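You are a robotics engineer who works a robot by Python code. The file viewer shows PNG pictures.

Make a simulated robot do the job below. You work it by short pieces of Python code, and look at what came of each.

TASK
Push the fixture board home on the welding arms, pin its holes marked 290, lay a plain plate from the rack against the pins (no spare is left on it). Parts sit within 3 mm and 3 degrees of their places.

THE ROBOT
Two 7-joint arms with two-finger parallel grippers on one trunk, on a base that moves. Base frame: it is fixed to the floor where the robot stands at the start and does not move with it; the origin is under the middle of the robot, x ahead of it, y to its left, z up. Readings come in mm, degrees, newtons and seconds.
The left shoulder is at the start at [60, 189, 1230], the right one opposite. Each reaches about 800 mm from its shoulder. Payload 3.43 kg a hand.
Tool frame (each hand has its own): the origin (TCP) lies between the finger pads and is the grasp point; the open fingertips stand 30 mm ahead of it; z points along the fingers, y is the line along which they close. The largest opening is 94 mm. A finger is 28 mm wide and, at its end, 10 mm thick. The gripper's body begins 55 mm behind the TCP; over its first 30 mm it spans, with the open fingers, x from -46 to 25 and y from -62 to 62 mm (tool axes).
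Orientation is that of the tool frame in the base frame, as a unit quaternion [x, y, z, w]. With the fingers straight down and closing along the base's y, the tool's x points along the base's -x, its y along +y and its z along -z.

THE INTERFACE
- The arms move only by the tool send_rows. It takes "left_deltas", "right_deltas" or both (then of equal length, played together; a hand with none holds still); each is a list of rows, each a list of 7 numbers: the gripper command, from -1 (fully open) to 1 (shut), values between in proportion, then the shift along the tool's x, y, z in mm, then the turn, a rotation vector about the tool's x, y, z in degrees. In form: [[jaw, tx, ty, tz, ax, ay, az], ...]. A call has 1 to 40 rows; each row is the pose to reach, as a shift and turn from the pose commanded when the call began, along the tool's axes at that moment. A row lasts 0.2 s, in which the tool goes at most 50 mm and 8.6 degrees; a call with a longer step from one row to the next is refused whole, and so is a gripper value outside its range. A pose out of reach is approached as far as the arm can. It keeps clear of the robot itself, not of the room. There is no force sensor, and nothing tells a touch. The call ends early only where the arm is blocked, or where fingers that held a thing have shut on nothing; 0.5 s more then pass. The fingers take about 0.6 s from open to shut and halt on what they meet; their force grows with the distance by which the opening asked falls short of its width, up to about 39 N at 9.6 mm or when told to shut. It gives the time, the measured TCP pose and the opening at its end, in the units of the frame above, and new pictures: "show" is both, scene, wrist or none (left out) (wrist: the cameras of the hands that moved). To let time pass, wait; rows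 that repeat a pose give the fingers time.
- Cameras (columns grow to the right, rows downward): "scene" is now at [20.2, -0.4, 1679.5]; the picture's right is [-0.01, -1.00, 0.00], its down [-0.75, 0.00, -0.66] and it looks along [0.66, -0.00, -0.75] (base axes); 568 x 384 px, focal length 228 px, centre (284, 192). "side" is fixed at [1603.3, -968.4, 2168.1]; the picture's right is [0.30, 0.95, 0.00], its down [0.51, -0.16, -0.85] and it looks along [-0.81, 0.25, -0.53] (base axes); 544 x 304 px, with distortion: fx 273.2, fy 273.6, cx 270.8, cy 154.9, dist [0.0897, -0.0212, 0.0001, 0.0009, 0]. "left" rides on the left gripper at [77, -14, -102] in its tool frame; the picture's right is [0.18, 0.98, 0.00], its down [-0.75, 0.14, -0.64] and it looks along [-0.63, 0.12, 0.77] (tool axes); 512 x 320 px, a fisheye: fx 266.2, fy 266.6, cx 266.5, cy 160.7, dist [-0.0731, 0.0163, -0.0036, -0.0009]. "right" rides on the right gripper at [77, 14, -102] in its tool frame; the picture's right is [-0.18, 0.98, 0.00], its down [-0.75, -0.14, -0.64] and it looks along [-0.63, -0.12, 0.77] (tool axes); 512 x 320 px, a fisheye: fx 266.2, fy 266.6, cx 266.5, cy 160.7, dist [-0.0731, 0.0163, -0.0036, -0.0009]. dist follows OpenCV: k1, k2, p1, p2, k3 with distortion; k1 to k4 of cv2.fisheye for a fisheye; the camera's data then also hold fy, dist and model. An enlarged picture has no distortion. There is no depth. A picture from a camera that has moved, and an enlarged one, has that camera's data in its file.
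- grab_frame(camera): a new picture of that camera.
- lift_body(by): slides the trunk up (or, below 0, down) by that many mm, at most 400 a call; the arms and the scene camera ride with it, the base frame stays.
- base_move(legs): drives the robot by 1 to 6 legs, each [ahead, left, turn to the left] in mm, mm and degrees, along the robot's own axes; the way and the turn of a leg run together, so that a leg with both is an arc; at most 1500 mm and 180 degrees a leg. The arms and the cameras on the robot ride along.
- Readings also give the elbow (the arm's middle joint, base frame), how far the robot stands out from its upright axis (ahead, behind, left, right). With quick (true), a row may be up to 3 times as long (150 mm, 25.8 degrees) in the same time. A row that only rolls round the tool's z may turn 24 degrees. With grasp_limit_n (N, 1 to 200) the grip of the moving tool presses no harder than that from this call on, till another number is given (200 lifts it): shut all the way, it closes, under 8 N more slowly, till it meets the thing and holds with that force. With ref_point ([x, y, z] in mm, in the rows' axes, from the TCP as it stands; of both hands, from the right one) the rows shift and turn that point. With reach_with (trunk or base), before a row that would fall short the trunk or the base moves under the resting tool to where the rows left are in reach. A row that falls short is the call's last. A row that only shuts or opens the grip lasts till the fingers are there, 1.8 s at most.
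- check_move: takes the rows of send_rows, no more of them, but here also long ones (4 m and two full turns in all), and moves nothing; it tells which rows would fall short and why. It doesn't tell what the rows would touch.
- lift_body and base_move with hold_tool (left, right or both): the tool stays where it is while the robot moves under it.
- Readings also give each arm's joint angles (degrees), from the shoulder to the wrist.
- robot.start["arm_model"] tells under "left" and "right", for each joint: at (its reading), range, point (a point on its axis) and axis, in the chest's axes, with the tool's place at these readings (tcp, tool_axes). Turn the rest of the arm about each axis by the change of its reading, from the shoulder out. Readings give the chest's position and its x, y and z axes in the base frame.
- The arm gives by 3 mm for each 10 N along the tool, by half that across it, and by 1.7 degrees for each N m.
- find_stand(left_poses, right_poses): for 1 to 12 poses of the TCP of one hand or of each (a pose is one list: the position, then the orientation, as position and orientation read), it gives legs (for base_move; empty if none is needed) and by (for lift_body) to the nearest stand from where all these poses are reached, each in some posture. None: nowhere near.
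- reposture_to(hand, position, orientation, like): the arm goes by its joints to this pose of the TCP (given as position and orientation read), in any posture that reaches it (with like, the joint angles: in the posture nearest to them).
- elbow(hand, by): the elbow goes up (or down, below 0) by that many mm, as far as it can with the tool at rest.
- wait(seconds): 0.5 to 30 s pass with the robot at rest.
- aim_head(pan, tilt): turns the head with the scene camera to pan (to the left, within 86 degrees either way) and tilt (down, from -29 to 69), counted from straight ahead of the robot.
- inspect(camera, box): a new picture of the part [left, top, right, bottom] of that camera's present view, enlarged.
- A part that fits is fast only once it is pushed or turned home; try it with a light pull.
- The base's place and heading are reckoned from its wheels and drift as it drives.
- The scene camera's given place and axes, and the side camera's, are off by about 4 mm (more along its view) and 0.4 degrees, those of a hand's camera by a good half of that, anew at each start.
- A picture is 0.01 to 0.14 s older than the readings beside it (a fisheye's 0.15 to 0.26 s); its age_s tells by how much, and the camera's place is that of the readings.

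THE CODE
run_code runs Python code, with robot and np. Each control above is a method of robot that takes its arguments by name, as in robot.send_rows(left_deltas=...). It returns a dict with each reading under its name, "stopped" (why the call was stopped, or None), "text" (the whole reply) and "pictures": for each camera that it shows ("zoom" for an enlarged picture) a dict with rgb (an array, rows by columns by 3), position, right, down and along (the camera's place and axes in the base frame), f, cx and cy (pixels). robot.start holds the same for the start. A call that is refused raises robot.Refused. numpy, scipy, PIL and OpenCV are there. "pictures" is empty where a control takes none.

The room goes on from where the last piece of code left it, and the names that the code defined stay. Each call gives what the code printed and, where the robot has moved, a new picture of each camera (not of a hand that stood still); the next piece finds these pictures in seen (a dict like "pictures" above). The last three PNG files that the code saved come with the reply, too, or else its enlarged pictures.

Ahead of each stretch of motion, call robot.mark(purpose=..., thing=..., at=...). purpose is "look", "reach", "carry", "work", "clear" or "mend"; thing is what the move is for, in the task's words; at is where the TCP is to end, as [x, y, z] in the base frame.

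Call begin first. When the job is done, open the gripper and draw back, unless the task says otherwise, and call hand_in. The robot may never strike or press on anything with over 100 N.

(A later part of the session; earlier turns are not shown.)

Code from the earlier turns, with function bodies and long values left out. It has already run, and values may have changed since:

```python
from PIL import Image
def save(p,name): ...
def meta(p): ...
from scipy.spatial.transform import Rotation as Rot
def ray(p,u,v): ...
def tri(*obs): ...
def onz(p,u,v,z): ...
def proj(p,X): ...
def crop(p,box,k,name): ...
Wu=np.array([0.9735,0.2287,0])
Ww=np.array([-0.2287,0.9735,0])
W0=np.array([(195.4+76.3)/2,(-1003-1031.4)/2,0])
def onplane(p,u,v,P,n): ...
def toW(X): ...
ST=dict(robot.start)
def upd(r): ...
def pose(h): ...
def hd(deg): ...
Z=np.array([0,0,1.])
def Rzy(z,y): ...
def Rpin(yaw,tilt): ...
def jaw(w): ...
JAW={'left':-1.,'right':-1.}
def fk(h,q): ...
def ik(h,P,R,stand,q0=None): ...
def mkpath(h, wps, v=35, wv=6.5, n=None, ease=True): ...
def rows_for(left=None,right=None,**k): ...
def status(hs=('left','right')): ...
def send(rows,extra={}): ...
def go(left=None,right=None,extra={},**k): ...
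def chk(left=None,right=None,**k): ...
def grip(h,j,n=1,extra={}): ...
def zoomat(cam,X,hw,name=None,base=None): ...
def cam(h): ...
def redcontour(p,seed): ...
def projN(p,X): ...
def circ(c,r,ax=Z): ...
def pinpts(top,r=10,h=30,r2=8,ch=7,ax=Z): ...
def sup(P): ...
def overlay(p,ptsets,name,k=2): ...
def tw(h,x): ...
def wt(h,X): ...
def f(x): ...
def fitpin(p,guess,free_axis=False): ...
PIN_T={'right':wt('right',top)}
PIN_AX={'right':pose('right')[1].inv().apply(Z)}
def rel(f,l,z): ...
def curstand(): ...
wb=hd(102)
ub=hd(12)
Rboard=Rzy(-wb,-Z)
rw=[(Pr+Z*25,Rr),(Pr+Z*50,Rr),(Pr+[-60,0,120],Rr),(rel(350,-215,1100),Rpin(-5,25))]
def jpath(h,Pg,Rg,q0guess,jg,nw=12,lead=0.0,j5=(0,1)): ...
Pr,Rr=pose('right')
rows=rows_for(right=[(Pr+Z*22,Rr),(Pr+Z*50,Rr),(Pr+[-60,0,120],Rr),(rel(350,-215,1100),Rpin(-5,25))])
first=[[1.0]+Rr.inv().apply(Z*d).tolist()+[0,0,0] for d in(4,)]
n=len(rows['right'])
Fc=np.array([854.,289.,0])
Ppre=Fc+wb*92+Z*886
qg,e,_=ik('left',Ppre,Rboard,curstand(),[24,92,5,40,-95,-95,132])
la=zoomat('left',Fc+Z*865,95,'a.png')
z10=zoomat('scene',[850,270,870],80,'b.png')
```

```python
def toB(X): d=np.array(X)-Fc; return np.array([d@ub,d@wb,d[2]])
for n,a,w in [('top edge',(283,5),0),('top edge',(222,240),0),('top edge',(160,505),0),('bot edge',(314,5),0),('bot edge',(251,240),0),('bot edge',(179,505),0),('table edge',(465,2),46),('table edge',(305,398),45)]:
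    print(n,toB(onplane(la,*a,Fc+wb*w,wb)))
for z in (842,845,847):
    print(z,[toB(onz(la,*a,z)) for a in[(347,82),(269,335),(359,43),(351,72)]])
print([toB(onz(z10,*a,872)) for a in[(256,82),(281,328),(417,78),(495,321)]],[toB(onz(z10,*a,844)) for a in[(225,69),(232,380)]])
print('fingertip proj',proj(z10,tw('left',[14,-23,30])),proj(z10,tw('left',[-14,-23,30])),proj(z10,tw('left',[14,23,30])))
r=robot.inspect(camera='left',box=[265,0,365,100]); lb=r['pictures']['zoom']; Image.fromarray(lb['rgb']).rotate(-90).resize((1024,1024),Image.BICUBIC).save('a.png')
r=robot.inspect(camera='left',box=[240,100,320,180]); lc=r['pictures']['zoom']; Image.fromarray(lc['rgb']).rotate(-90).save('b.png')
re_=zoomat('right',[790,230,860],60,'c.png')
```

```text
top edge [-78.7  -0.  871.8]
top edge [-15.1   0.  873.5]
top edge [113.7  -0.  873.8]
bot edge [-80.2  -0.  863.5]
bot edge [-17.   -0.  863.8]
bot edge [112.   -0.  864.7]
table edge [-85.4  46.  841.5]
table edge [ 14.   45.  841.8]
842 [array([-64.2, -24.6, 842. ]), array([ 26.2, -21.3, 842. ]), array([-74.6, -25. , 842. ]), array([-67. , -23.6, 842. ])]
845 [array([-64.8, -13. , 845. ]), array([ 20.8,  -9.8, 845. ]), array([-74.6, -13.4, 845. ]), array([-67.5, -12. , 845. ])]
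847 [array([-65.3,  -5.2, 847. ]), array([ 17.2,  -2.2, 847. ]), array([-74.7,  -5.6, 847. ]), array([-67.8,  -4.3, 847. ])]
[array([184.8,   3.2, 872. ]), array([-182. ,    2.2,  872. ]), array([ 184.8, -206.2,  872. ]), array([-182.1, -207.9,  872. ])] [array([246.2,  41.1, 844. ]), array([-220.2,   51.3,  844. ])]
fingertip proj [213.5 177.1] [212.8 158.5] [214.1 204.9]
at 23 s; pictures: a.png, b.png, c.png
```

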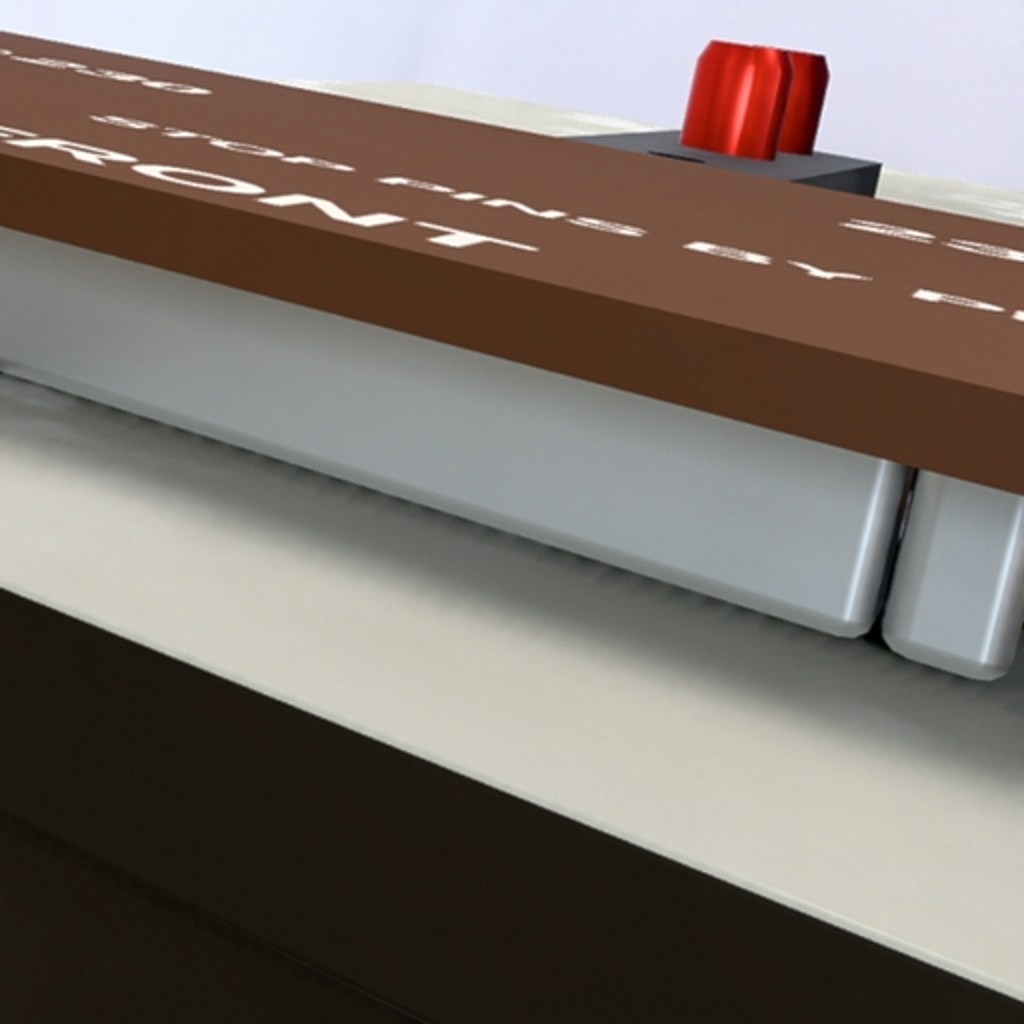

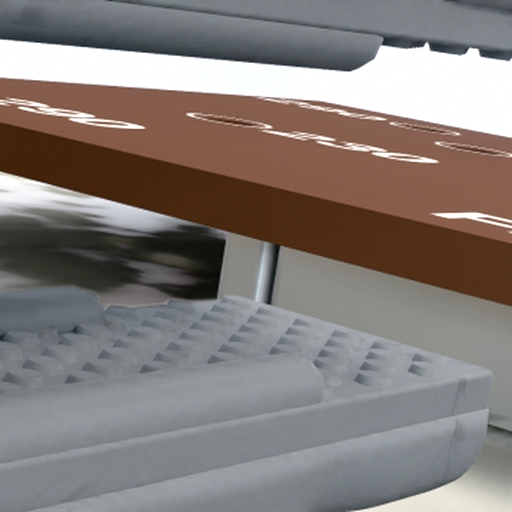

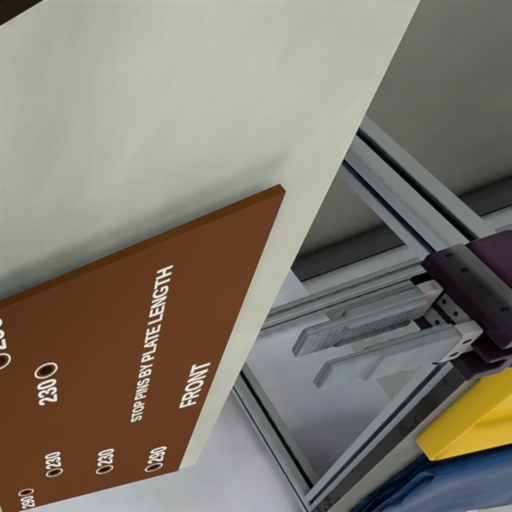

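```python
# rotated pictures -> original pixel
def unrot(u,v,k=1): return (v/k,512-u/k)
g1=unrot(878,632,2); g1t=unrot(912,470,2); g2=unrot(274,275); ro=unrot(220,275); 
for w in(-15,-20,-25,-30):
    print(w,[toB(onplane(p,*a,Fc+wb*w,wb)) for p,a in((lb,g1),(lb,g1t),(lc,g2),(lc,ro),(la,(330,31)),(lb,unrot(995,681,2)),(lb,unrot(850,638,2)),(lb,unrot(10,374,2)))])
# features seen by left and scene cameras
print('hole290a',toB(tri((lc,*unrot(230,121)),(z10,281,96))[0]),toB(tri((lc,*unrot(230,121)),(re_,155,465))[0]))
print('hole230a',toB(tri((lc,*unrot(472,149)),(z10,327,110.5))[0]))
print('hole230b',toB(tri((lc,*unrot(424,128)),(z10,376,125))[0]))
print('NL corner',[toB(onz(re_,286,190,z)) for z in(870,872,874)],'FL',[toB(onz(re_,179,470,z)) for z in(870,872,874)])
print('tip in right cam',[proj(re_,tw('left',x)) for x in([14,-13,30],[14,13,30],[-14,13,30])])
# table edge by two planes
def lineplane(p,a,b):
    o,d1=ray(p,*a);_,d2=ray(p,*b);n=np.cross(d1,d2);n/=np.linalg.norm(n);return n,n@o
def isect(pl1,pl2,u): return toB(np.linalg.solve(np.array([pl1[0],pl2[0],ub]),[pl1[1],pl2[1],ub@Fc+u]))
t1=lineplane(lb,unrot(0,589,2),unrot(1024,1000,2))
print('table edge',[isect(t1,t2,u) for t2 in(lineplane(z10,(225,69),(232,380)),lineplane(re_,(420,0),(192,467))) for u in(-60,0)])
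b1=lineplane(lb,unrot(0,152,2),unrot(1024,390,2)); b2=lineplane(lb,unrot(0,226,2),unrot(1024,495,2))
for t2 in(lineplane(z10,(256.5,82),(281,328)),lineplane(re_,(286,190),(179,470))):
    print('board top edge',[isect(b1,t2,u) for u in(-60,0)])
print('bottom edge',[isect(b2,(wb,wb@Fc+w),0) for w in(0,2)],[isect(b1,(wb,wb@Fc+w),0) for w in(0,2)])
```

```text
-15 [array([-65.9, -15. , 845.6]), array([-65.6, -15. , 860.7]), array([ 63.9, -15. , 856.2]), array([ 74. , -15. , 853.8]), array([-75.7, -15. , 854.2]), array([-74.7, -15. , 844.5]), array([-64. , -15. , 844.2]), array([ 20.6, -15. , 843.9])]
-20 [array([-65.7, -20. , 844.3]), array([-65.4, -20. , 859.8]), array([ 67.2, -20. , 855.1]), array([ 77.5, -20. , 852.7]), array([-75.7, -20. , 853.1]), array([-74.7, -20. , 843.2]), array([-63.8, -20. , 842.9]), array([ 23. , -20. , 842.6])]
-25 [array([-65.5, -25. , 843. ]), array([-65.1, -25. , 858.9]), array([ 70.5, -25. , 854.1]), array([ 81.1, -25. , 851.7]), array([-75.7, -25. , 852. ]), array([-74.7, -25. , 841.9]), array([-63.5, -25. , 841.6]), array([ 25.3, -25. , 841.3])]
-30 [array([-65.2, -30. , 841.8]), array([-64.9, -30. , 858. ]), array([ 73.9, -30. , 853.1]), array([ 84.7, -30. , 850.6]), array([-75.7, -30. , 851. ]), array([-74.7, -30. , 840.6]), array([-63.2, -30. , 840.4]), array([ 27.6, -30. , 840. ])]
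hole290a [107.6 -30.7 889.6] [103.4 -43.6 886.1]
hole230a [ 84.4 -80.9 887.7]
hole230b [ 107.1 -137.7  870.7]
NL corner [array([-177.9,    3.4,  870. ]), array([-179.9,    2. ,  872. ]), array([-181.9,    0.6,  874. ])] FL [array([201.4,   5.6, 870. ]), array([196.8,   4.2, 872. ]), array([192.2,   2.8, 874. ])]
tip in right cam [array([321.2, 359.3]), array([304.6, 336.7]), array([292.2, 358. ])]
table edge [array([-60. ,  47.8, 842.2]), array([  0. ,  46.5, 841.9]), array([-60. ,  48. , 842.3]), array([  0. ,  46.9, 842.1])]
board top edge [array([-60. ,   2.3, 872.4]), array([  0. ,   2.4, 872.1])]
board top edge [array([-60. ,   2.4, 872.4]), array([  0. ,   2.9, 872.2])]
bottom edge [array([  0. ,   0. , 863.7]), array([  0.,   2., 864.])] [array([  0. ,   0. , 871.8]), array([  0.,   2., 872.])]
at 23 s; pictures: none, as the robot has not moved
```

```python
Pl,Rl=pose('left')
for a in [(90,367),(68,369),(57,408),(25,510),(137,373),(300,402),(322,406),(335,440),(358,510)]:
    print(a,wt('left',onplane(la,*a,tw('left',[13,0,0]),Rl.apply([1,0,0]))))
G=Fc+ub*1.6
go(left=[(G+wb*66+Z*872,Rboard,jaw(18)),(G+wb*42+Z*869.8,Rboard,jaw(16))],v=18)
ld=zoomat('left',G+Z*865,80); Image.fromarray(ld['rgb']).rotate(-90).resize((1024,1024),Image.BICUBIC).save('a.png')
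def line(a,b,n=30): return np.linspace(a,b,n)
overlay(ld,[line(Fc+wb*2.5+Z*872.2-ub*100,Fc+wb*2.5+Z*872.2+ub*150),line(Fc+wb*2.5+Z*864.1-ub*100,Fc+wb*2.5+Z*864.1+ub*150),line(Fc-wb*22.5+Z*842.1-ub*66,Fc-wb*22.5+Z*842.1+ub*68)],'b.png')
```

```text
(90, 367) [ 13.  -20.9   1.2]
(68, 369) [ 13.  -25.2  -1. ]
(57, 408) [ 13.  -25.1 -15.2]
(25, 510) [ 13.  -25.2 -42.3]
(137, 373) [ 13.  -11.    1.8]
(300, 402) [13.  25.3  0.7]
(322, 406) [13.  30.4  0.6]
(335, 440) [ 13.   30.7 -11.7]
(358, 510) [ 13.   30.4 -31.9]
left [846.4, 328.9, 869.9] [-0.074, 0.705, -0.701, 0.073] w 17.0 q [20.0, 93.1, 2.8, 39.9, -92.3, -92.0, 134.0]
base [215.8, 216.7, -5.1] chest [220.1, 212.4, 1102.1] stopped None t 24.3
at 24 s; pictures: scene, left, side, a.png, b.png
```

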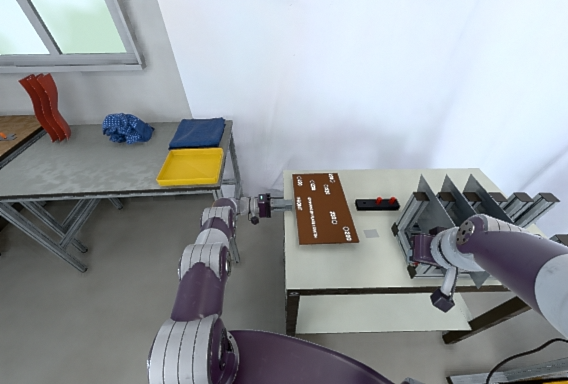

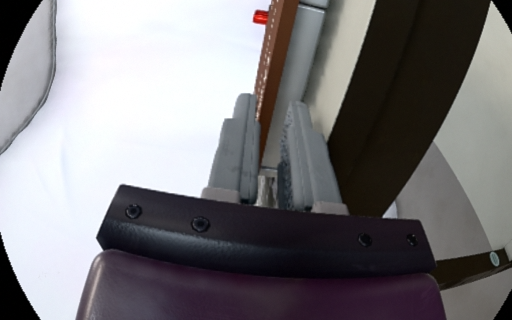

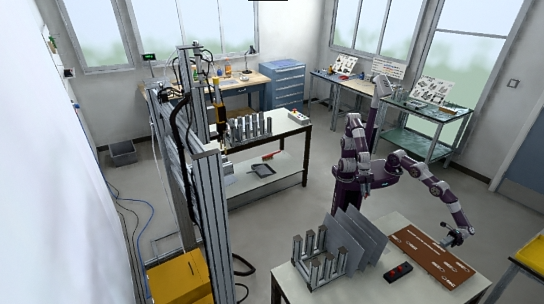

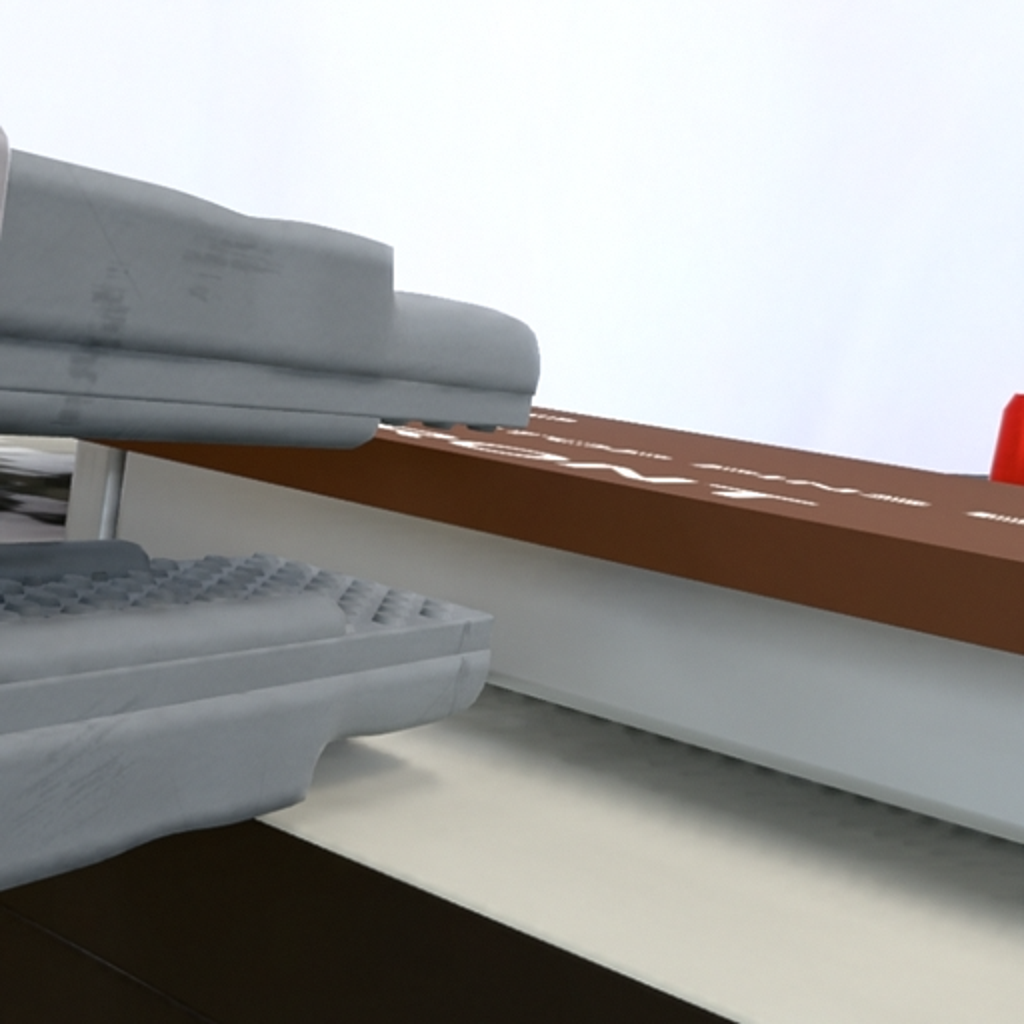

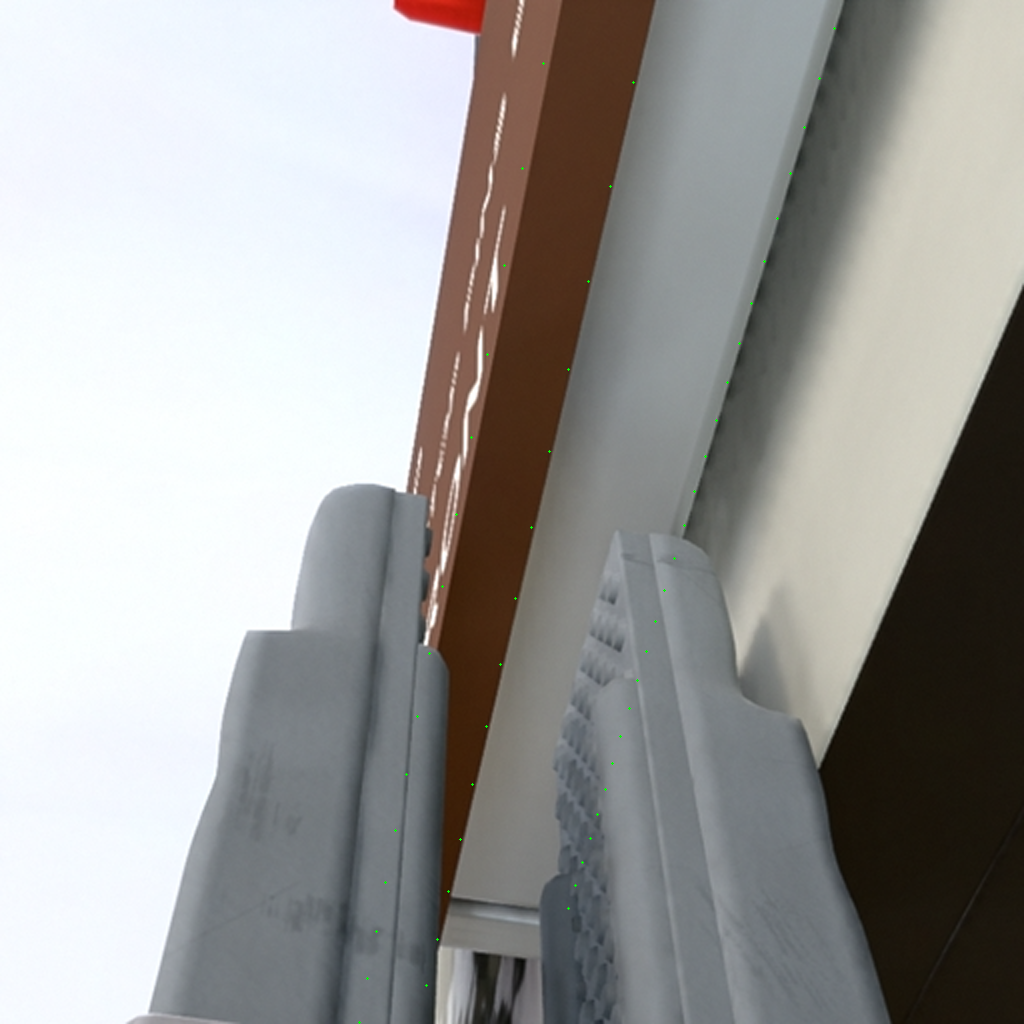

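```python
print(toB(pose('left')[0]), toB(onplane(ld,*unrot(119,500,2),Fc-wb*22,wb)))
rows=rows_for(left=[(G+wb*9.3+Z*869.2,Rboard,JAW['left'])],v=11)
Pl,Rl=pose('left')
last=rows['left'][-1]
rows['left'].append([1.0]+last[1:])
send(rows)
print(toB(pose('left')[0]))
le=zoomat('left',G+Z*865,80); Image.fromarray(le['rgb']).rotate(-90).resize((1024,1024),Image.BICUBIC).save('a.png')
z11=zoomat('scene',[860,220,870],72,'b.png'); LG_pose=pose('left'); lf_full=cam('left')
```

```text
[  0.9  40.6 869.9] [ 68.8 -22.  852.7]
left [853.5, 299.9, 870.0] [0.074, -0.703, 0.704, -0.072] w 7.7 q [16.6, 93.2, 2.9, 39.9, -89.6, -89.9, 134.0]
base [215.8, 216.7, -5.1] chest [220.2, 212.3, 1102.0] stopped None t 26.0
[  1.8  10.8 870. ]
at 26 s; pictures: scene, left, side, a.png, b.png
```

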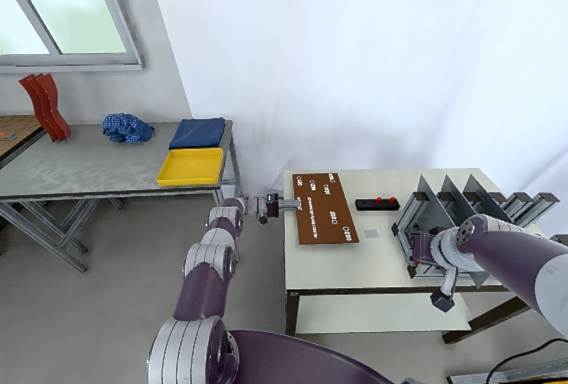

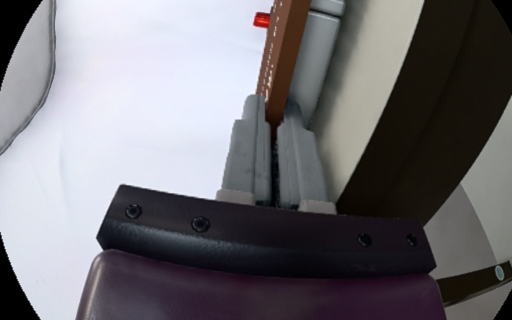

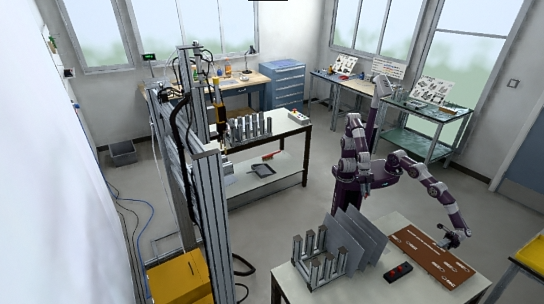

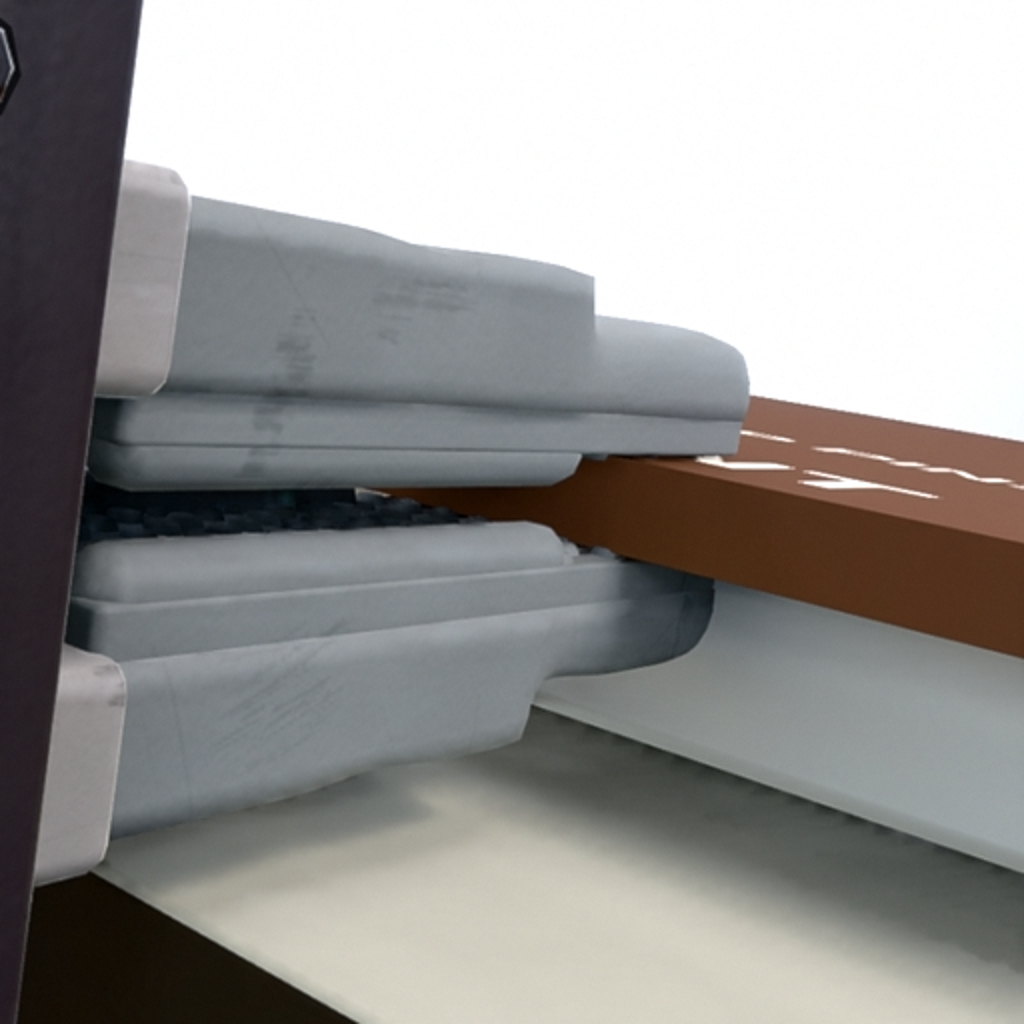

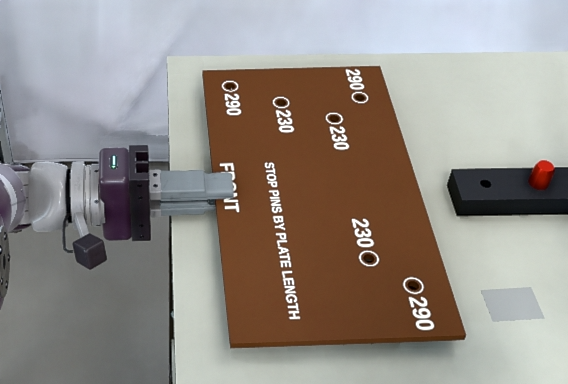

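```python
robot.mark(purpose='carry',thing='fixture board',at=[62,-730,1186])
Pl,Rl=pose('left')
def nose(R,deg,fwd): return Rot.from_rotvec(np.cross(fwd,Z)*np.radians(deg))*R
go(left=[(Pl+Z*28,nose(Rl,2,-wb))],v=7)
lg=zoomat('left',pose('left')[0]-wb*10,80); Image.fromarray(lg['rgb']).rotate(-90).resize((1024,1024),Image.BICUBIC).save('a.png')
z12=zoomat('scene',[860,220,890],72,'b.png'); zoomat('right',[790,160,880],70,'c.png')
print(pose('left')[1].as_matrix()*100)
```

```text
left [852.3, 299.8, 897.6] [0.073, -0.691, 0.716, -0.074] w 10.8 q [16.7, 87.5, 4.8, 44.9, -88.3, -91.4, 132.8]
base [215.8, 216.7, -5.1] chest [221.2, 210.8, 1100.5] stopped None t 28.4
[[-97.8   0.5  20.7]
 [-20.7  -3.5 -97.8]
 [  0.2 -99.9   3.5]]
at 28 s; pictures: scene, left, side, a.png, b.png, c.png
```

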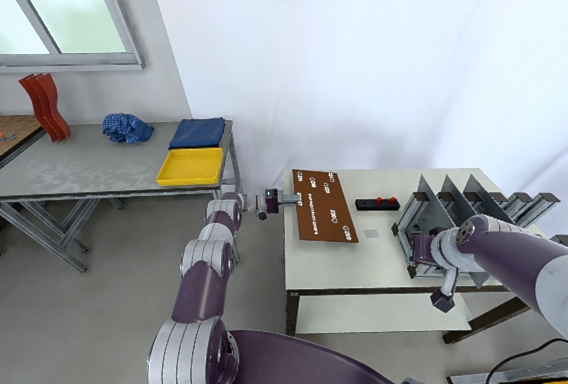

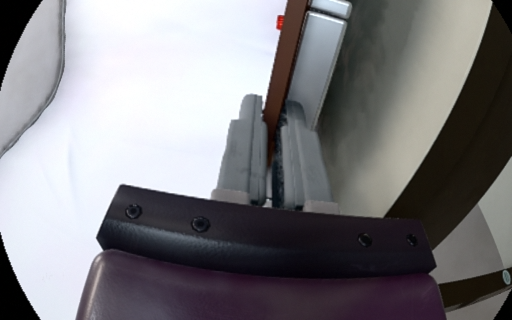

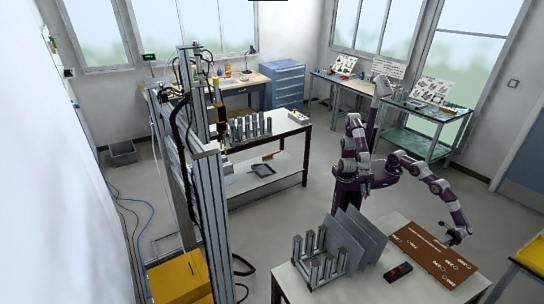

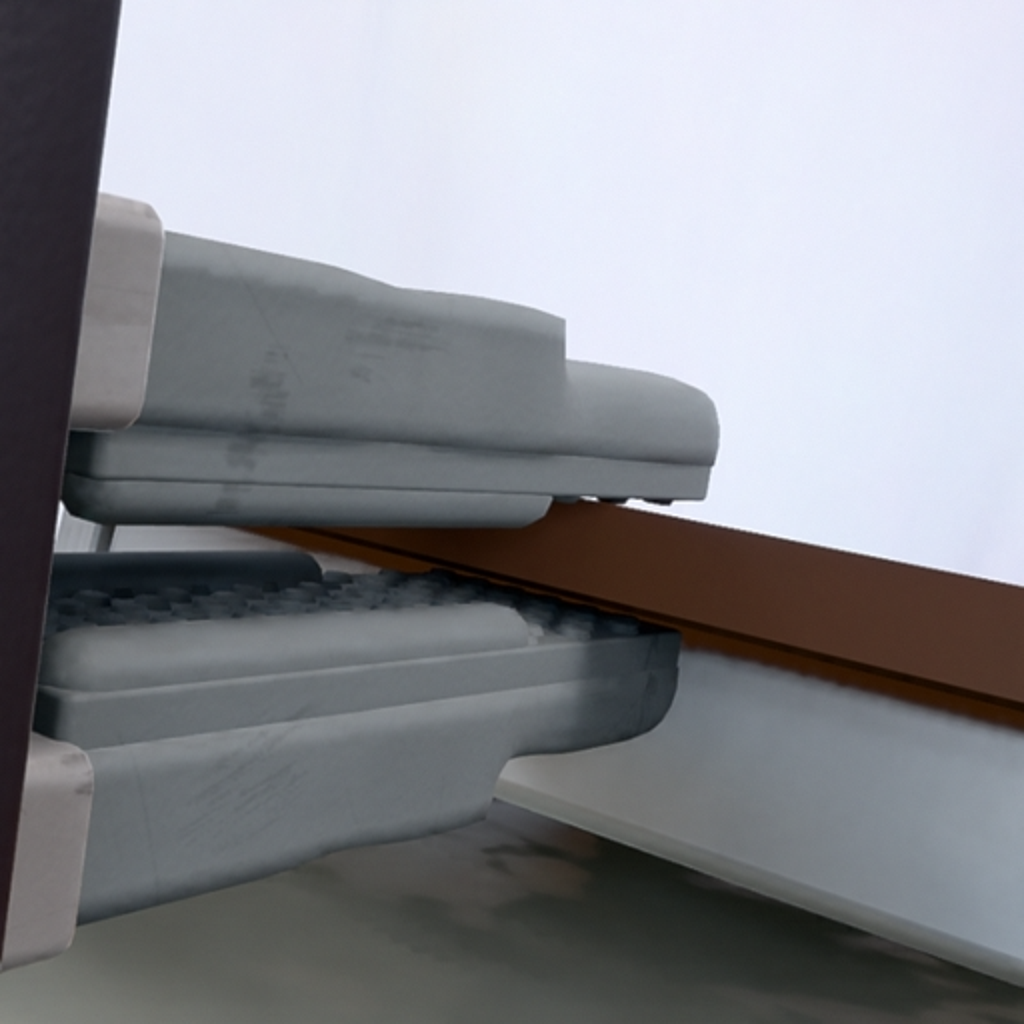

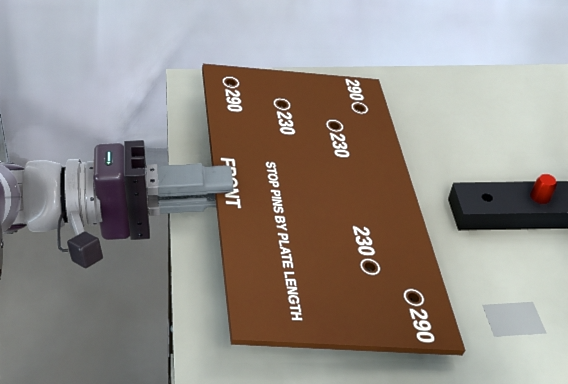

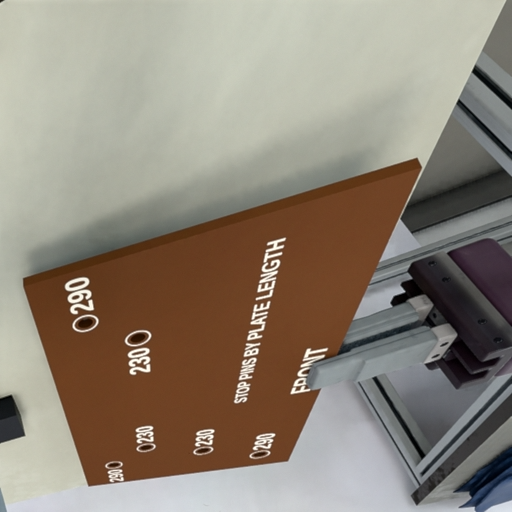

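```python
robot.mark(purpose='mend',thing='fixture board',at=(G+wb*106+Z*869).tolist())
go(left=[(G+wb*14+Z*872,Rboard),(G+wb*35+Z*869,Rboard),(G+wb*106+Z*869,Rboard)],v=14)
print(toB(pose('left')[0]))
lg=zoomat('left',pose('left')[0]-wb*25-ub*20,90); Image.fromarray(lg['rgb']).rotate(-90).resize((1024,1024),Image.BICUBIC).save('a.png')
z12=zoomat('scene',[840,310,870],72,'b.png'); rg_=zoomat('right',[790,260,860],70,'c.png')
```

```text
left [835.4, 391.1, 869.4] [0.073, -0.698, 0.709, -0.075] w 7.7 q [26.8, 98.1, -0.3, 34.1, -95.8, -97.8, 137.7]
base [215.8, 216.7, -5.1] chest [219.7, 211.3, 1100.5] stopped None t 30.9
[  3.  103.7 869.4]
at 31 s; pictures: scene, left, side, a.png, b.png, c.png
```

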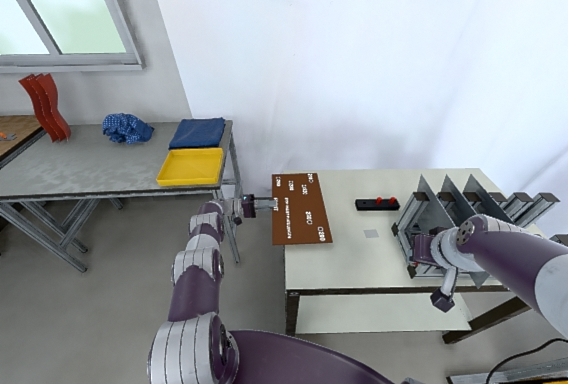

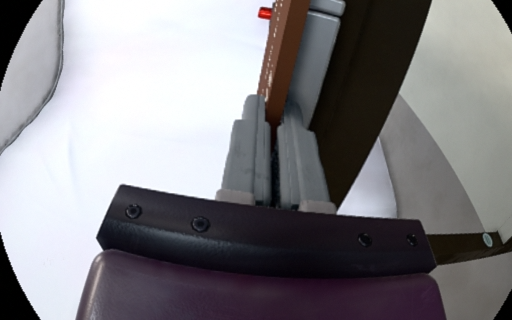

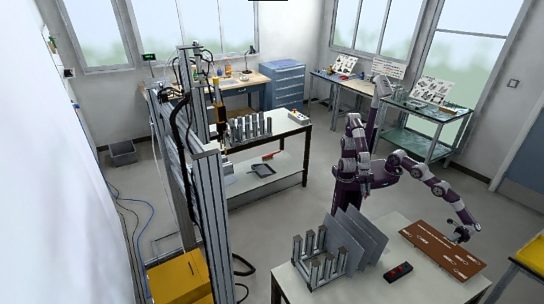

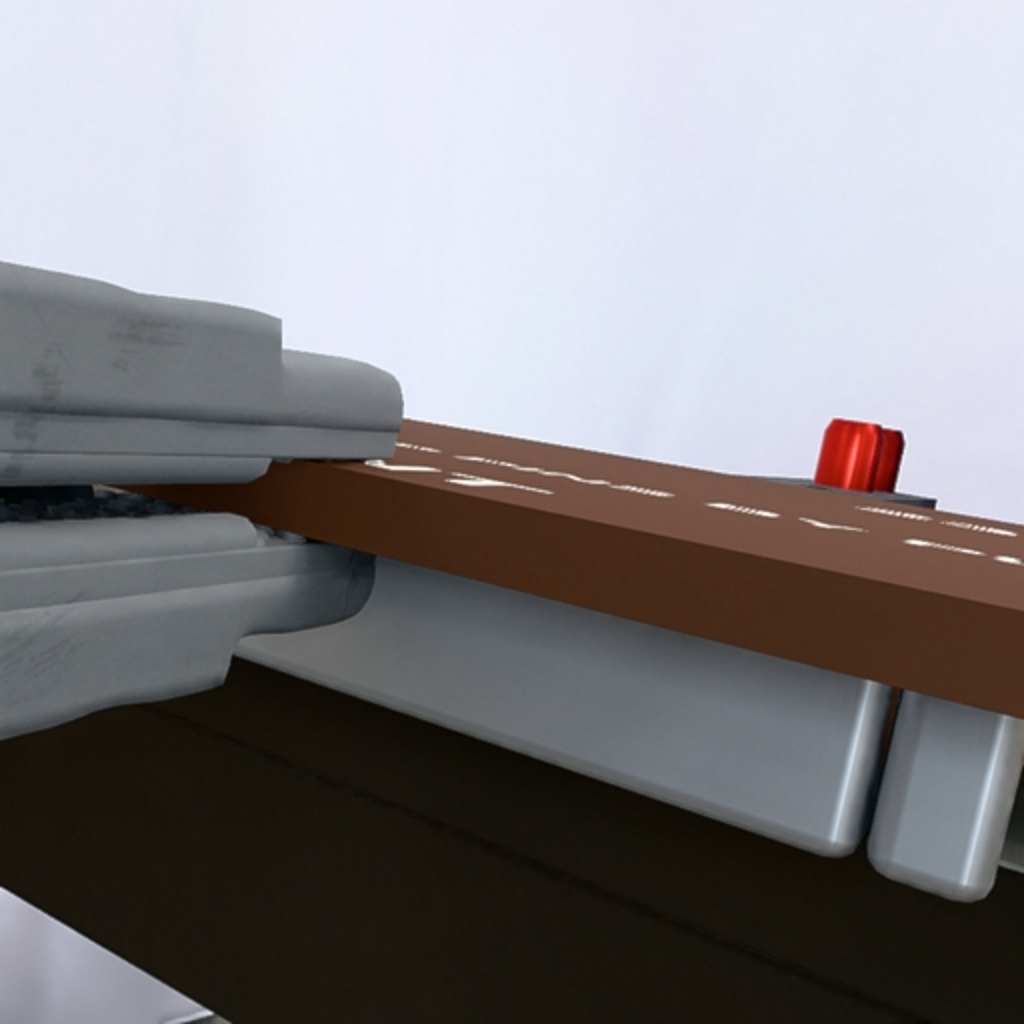

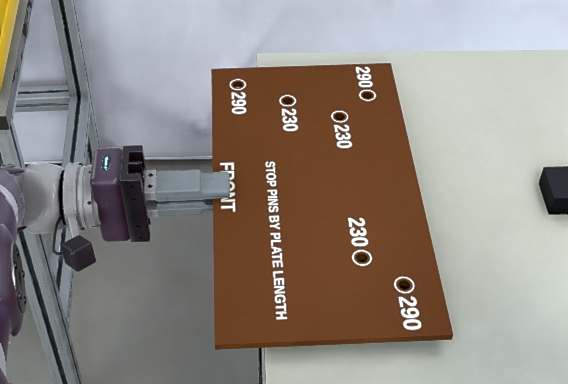

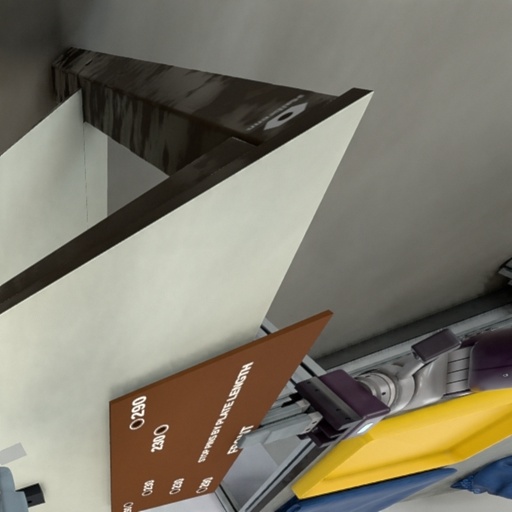

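```python
print([toB(onz(z12,*a,872)) for a in[(212,69),(215,345)]],[toB(onz(z12,*a,842)) for a in[(257,53),(266,380)]])
robot.mark(purpose='reach',thing='fixture board',at=(G+wb*81+Z*857.5).tolist())
grip('left',jaw(46))
Pl,Rl=pose('left'); print(toB(Pl))
P2=Fc+ub*toB(Pl)[0]+wb*81+Z*857.6
rows=rows_for(left=[(Pl-Z*10-wb*0.3,Rboard),(P2,Rboard)],v=10)
print(np.array([toB(Pl+Rl.apply(x[1:4])) for x in rows['left']]))
rows['left'].append([1.0]+rows['left'][-1][1:])
send(rows); print(toB(pose('left')[0]))
lg=zoomat('left',pose('left')[0]-wb*10-ub*20,90); Image.fromarray(lg['rgb']).rotate(-90).resize((1024,1024),Image.BICUBIC).save('a.png')
z13=zoomat('scene',[840,310,870],72,'b.png'); LG_pose=pose('left')
```

```text
[array([186.4,  96. , 872. ]), array([-182.1,   93.6,  872. ])] [array([249.5,  41.6, 842. ]), array([-200.6,   49.8,  842. ])]
left [834.2, 391.7, 866.0] [0.074, -0.703, 0.703, -0.073] w 46.1 q [26.8, 97.4, 0.1, 34.7, -96.6, -97.2, 137.3]
base [215.8, 216.7, -5.1] chest [219.4, 211.7, 1100.5] stopped None t 32.1
[  2.  104.6 866. ]
[[  2.  104.5 858.7]
 [  2.  101.8 856. ]
 [  2.   89.7 856.7]
 [  2.   81.  857.6]]
left [839.4, 370.8, 860.6] [-0.073, 0.704, -0.702, 0.075] w 32.0 q [24.4, 98.3, 0.2, 34.2, -95.2, -95.3, 136.7]
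base [215.8, 216.7, -5.1] chest [219.2, 211.8, 1100.5] stopped None t 33.8
[  2.7  83.  860.6]
at 34 s; pictures: scene, left, side, a.png, b.png
```

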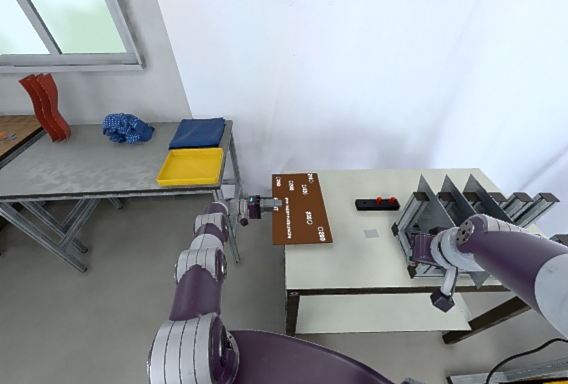

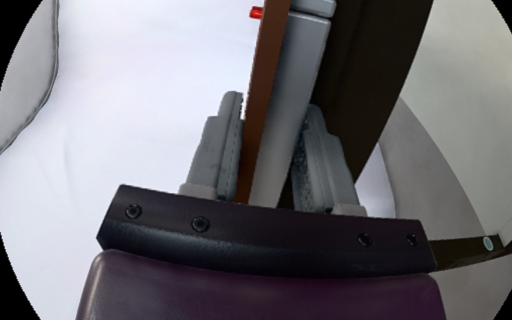

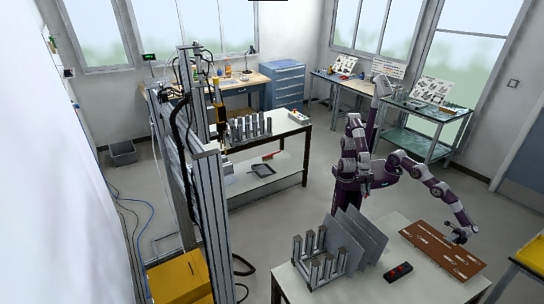

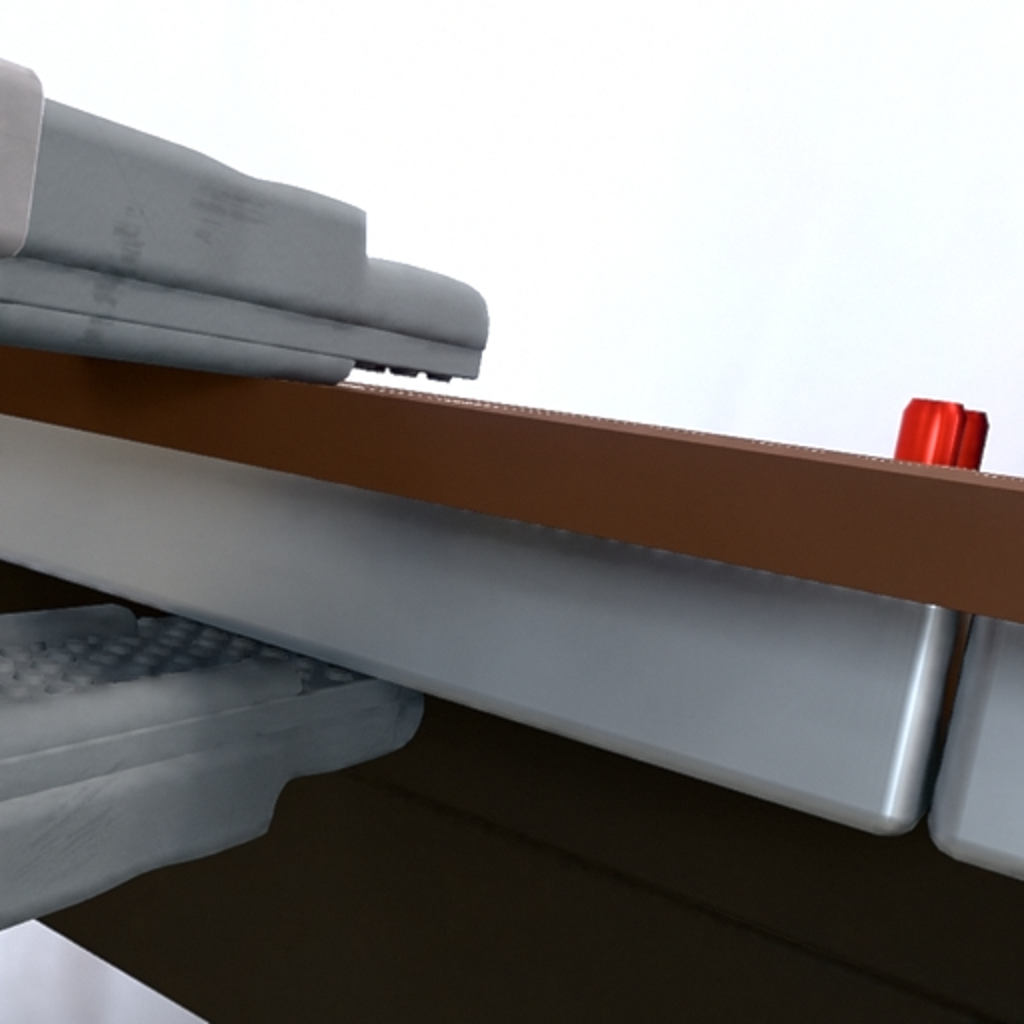

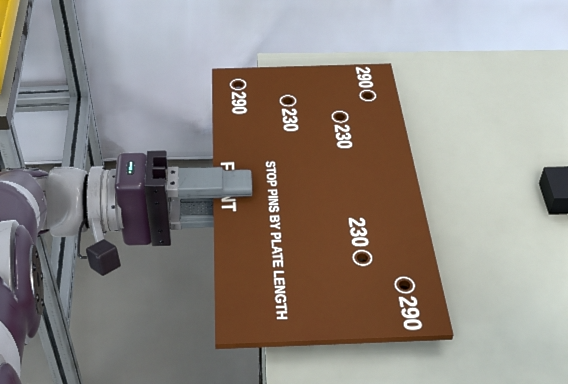

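```python
robot.mark(purpose='carry',thing='fixture board',at=[66,-750,1172])
Pl,Rl=pose('left')
go(left=[(Pl+Z*30,Rl)],v=8)
lg=zoomat('left',pose('left')[0]-wb*10-ub*20,90); Image.fromarray(lg['rgb']).rotate(-90).resize((768,768),Image.BICUBIC).save('a.png')
z14=zoomat('scene',[840,310,900],72,'b.png'); rg_=zoomat('right',[830,260,890],70,'c.png')
print(pose('left')[1].as_matrix()*100)
```

```text
left [839.5, 369.7, 890.1] [-0.073, 0.704, -0.702, 0.075] w 32.0 q [24.5, 88.9, 4.0, 42.7, -95.3, -95.0, 133.8]
base [215.8, 216.7, -5.1] chest [222.0, 210.7, 1100.9] stopped None t 36.0
[[ -97.8    0.3   20.8]
 [ -20.8    0.3  -97.8]
 [  -0.3 -100.    -0.3]]
at 36 s; pictures: scene, left, side, a.png, b.png, c.png
```

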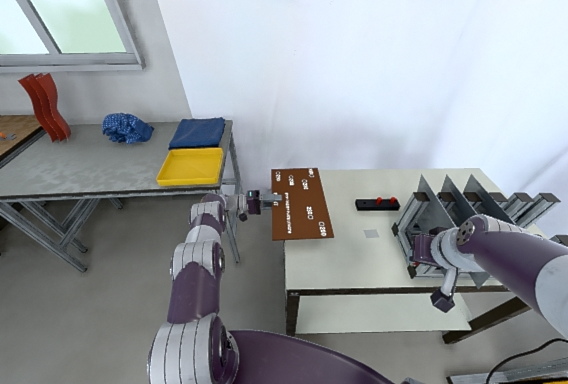

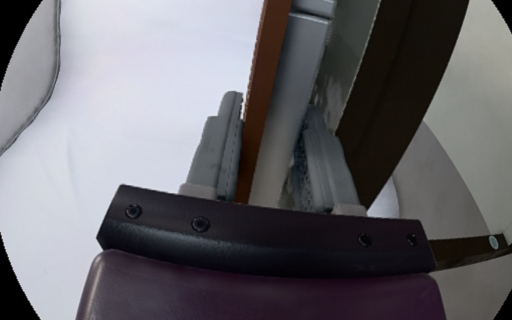

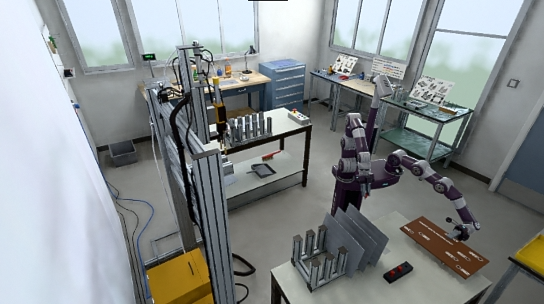

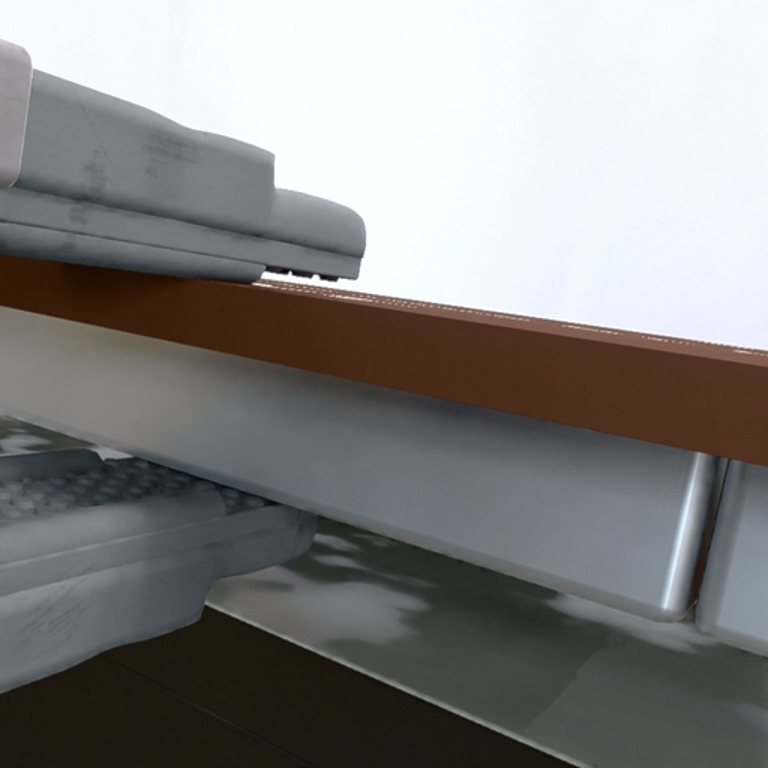

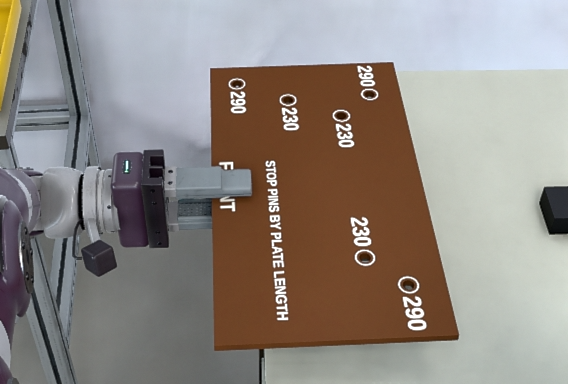

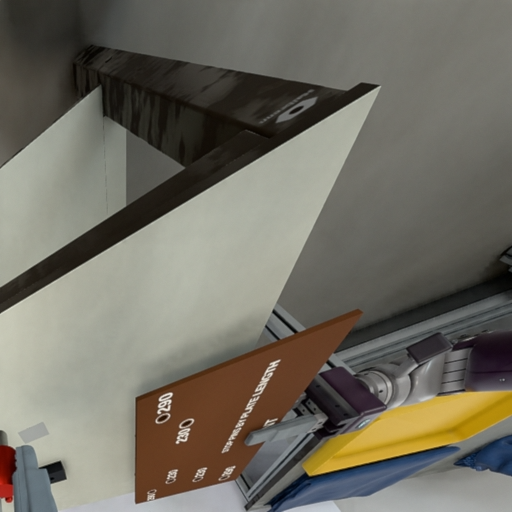

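```python
r=upd(robot.lift_body(by=250)); status()
h0=ST['robot x, y, heading'][2]
lw=[(rel(510,0,1207),Rzy(hd(h0),-Z))]
r=chk(left=lw,v=25,wv=5.5)
if 'every row' in r['text']: go(left=lw,v=25,wv=5.5)
def leg_to(x,y,h,frm=None):
    x0,y0,h0=frm or ST['robot x, y, heading']; th=(h-h0+180)%360-180; d=np.array([x-x0,y-y0,0.])
    k=1/np.sinc(np.radians(th)/2/np.pi); return [float(d@hd(h0+th/2)*k),float(d@hd(h0+th/2+90)*k),float(th)]
def fromW(u,w,z=0): return W0+Wu*u+Ww*w+Z*z
print(leg_to(*fromW(-6,1025)[:2],-76.8))
```

```text
left [840.4, 369.9, 1138.5] [0.075, -0.701, 0.705, -0.074] w 32.0 q [24.5, 89.8, 2.0, 44.1, -95.1, -95.3, 133.7]
right [549.0, -27.7, 1347.7] [0.042, 0.976, -0.006, 0.213] w 18.4 q [6.6, -15.0, 3.4, 137.1, 6.4, 30.1, -11.6]
base [215.8, 216.7, -5.1] chest [221.6, 212.2, 1349.6] stopped None t 39.9
16 rows: every row is in reach
left [722.1, 171.1, 1207.6] [-0.478, 0.523, -0.522, 0.475] w 32.0 q [-37.6, 38.5, 37.6, 103.0, 37.3, -89.2, 89.7]
base [215.8, 216.7, -5.1] chest [220.6, 210.7, 1351.6] stopped None t 43.7
[-92.12768066094785, -415.79965692906967, -71.7]
at 44 s; pictures: scene, right, left, side
```

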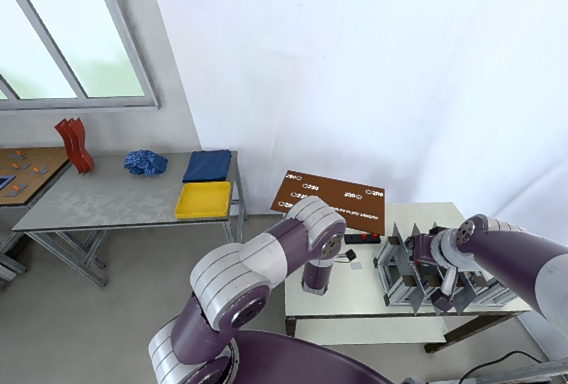

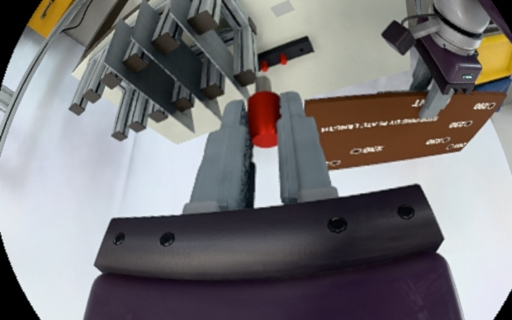

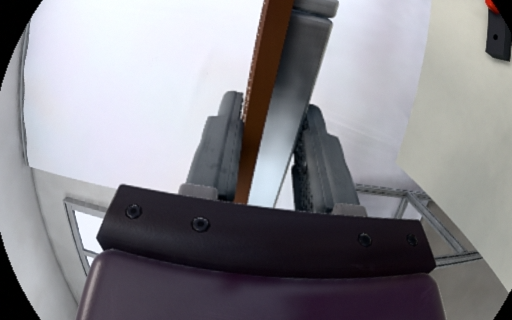

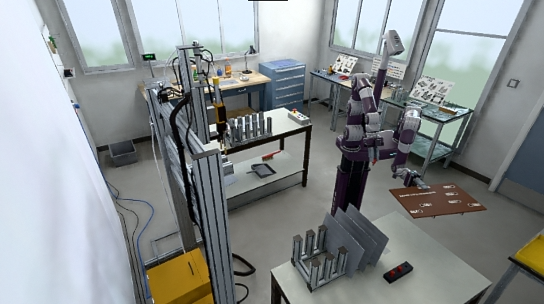

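```python
r=upd(robot.base_move(legs=[leg_to(*fromW(-6,1025)[:2],-76.8)])); status()
print(toW(pose('left')[0]))
y1=zoomat('scene',fromW(-6,230,1180),60,'a.png'); y2=zoomat('right',fromW(-6,250,1190),60,'b.png'); y3=zoomat('side',fromW(-6,330,1200),50,'c.png')
```

```text
left [1.1, -532.4, 1206.7] [0.076, -0.702, 0.703, -0.08] w 32.0 q [-37.7, 38.8, 37.6, 102.6, 37.5, -89.5, 89.1]
right [-243.6, -426.5, 1349.3] [0.609, 0.764, -0.13, 0.169] w 18.4 q [6.6, -14.8, 3.5, 137.0, 6.4, 30.0, -11.7]
base [-115.0, -41.7, -77.1] chest [-115.3, -42.4, 1349.5] stopped None t 47.9
[ -20.3  502.8 1206.7]
at 48 s; pictures: scene, right, left, side, a.png, b.png, c.png
```

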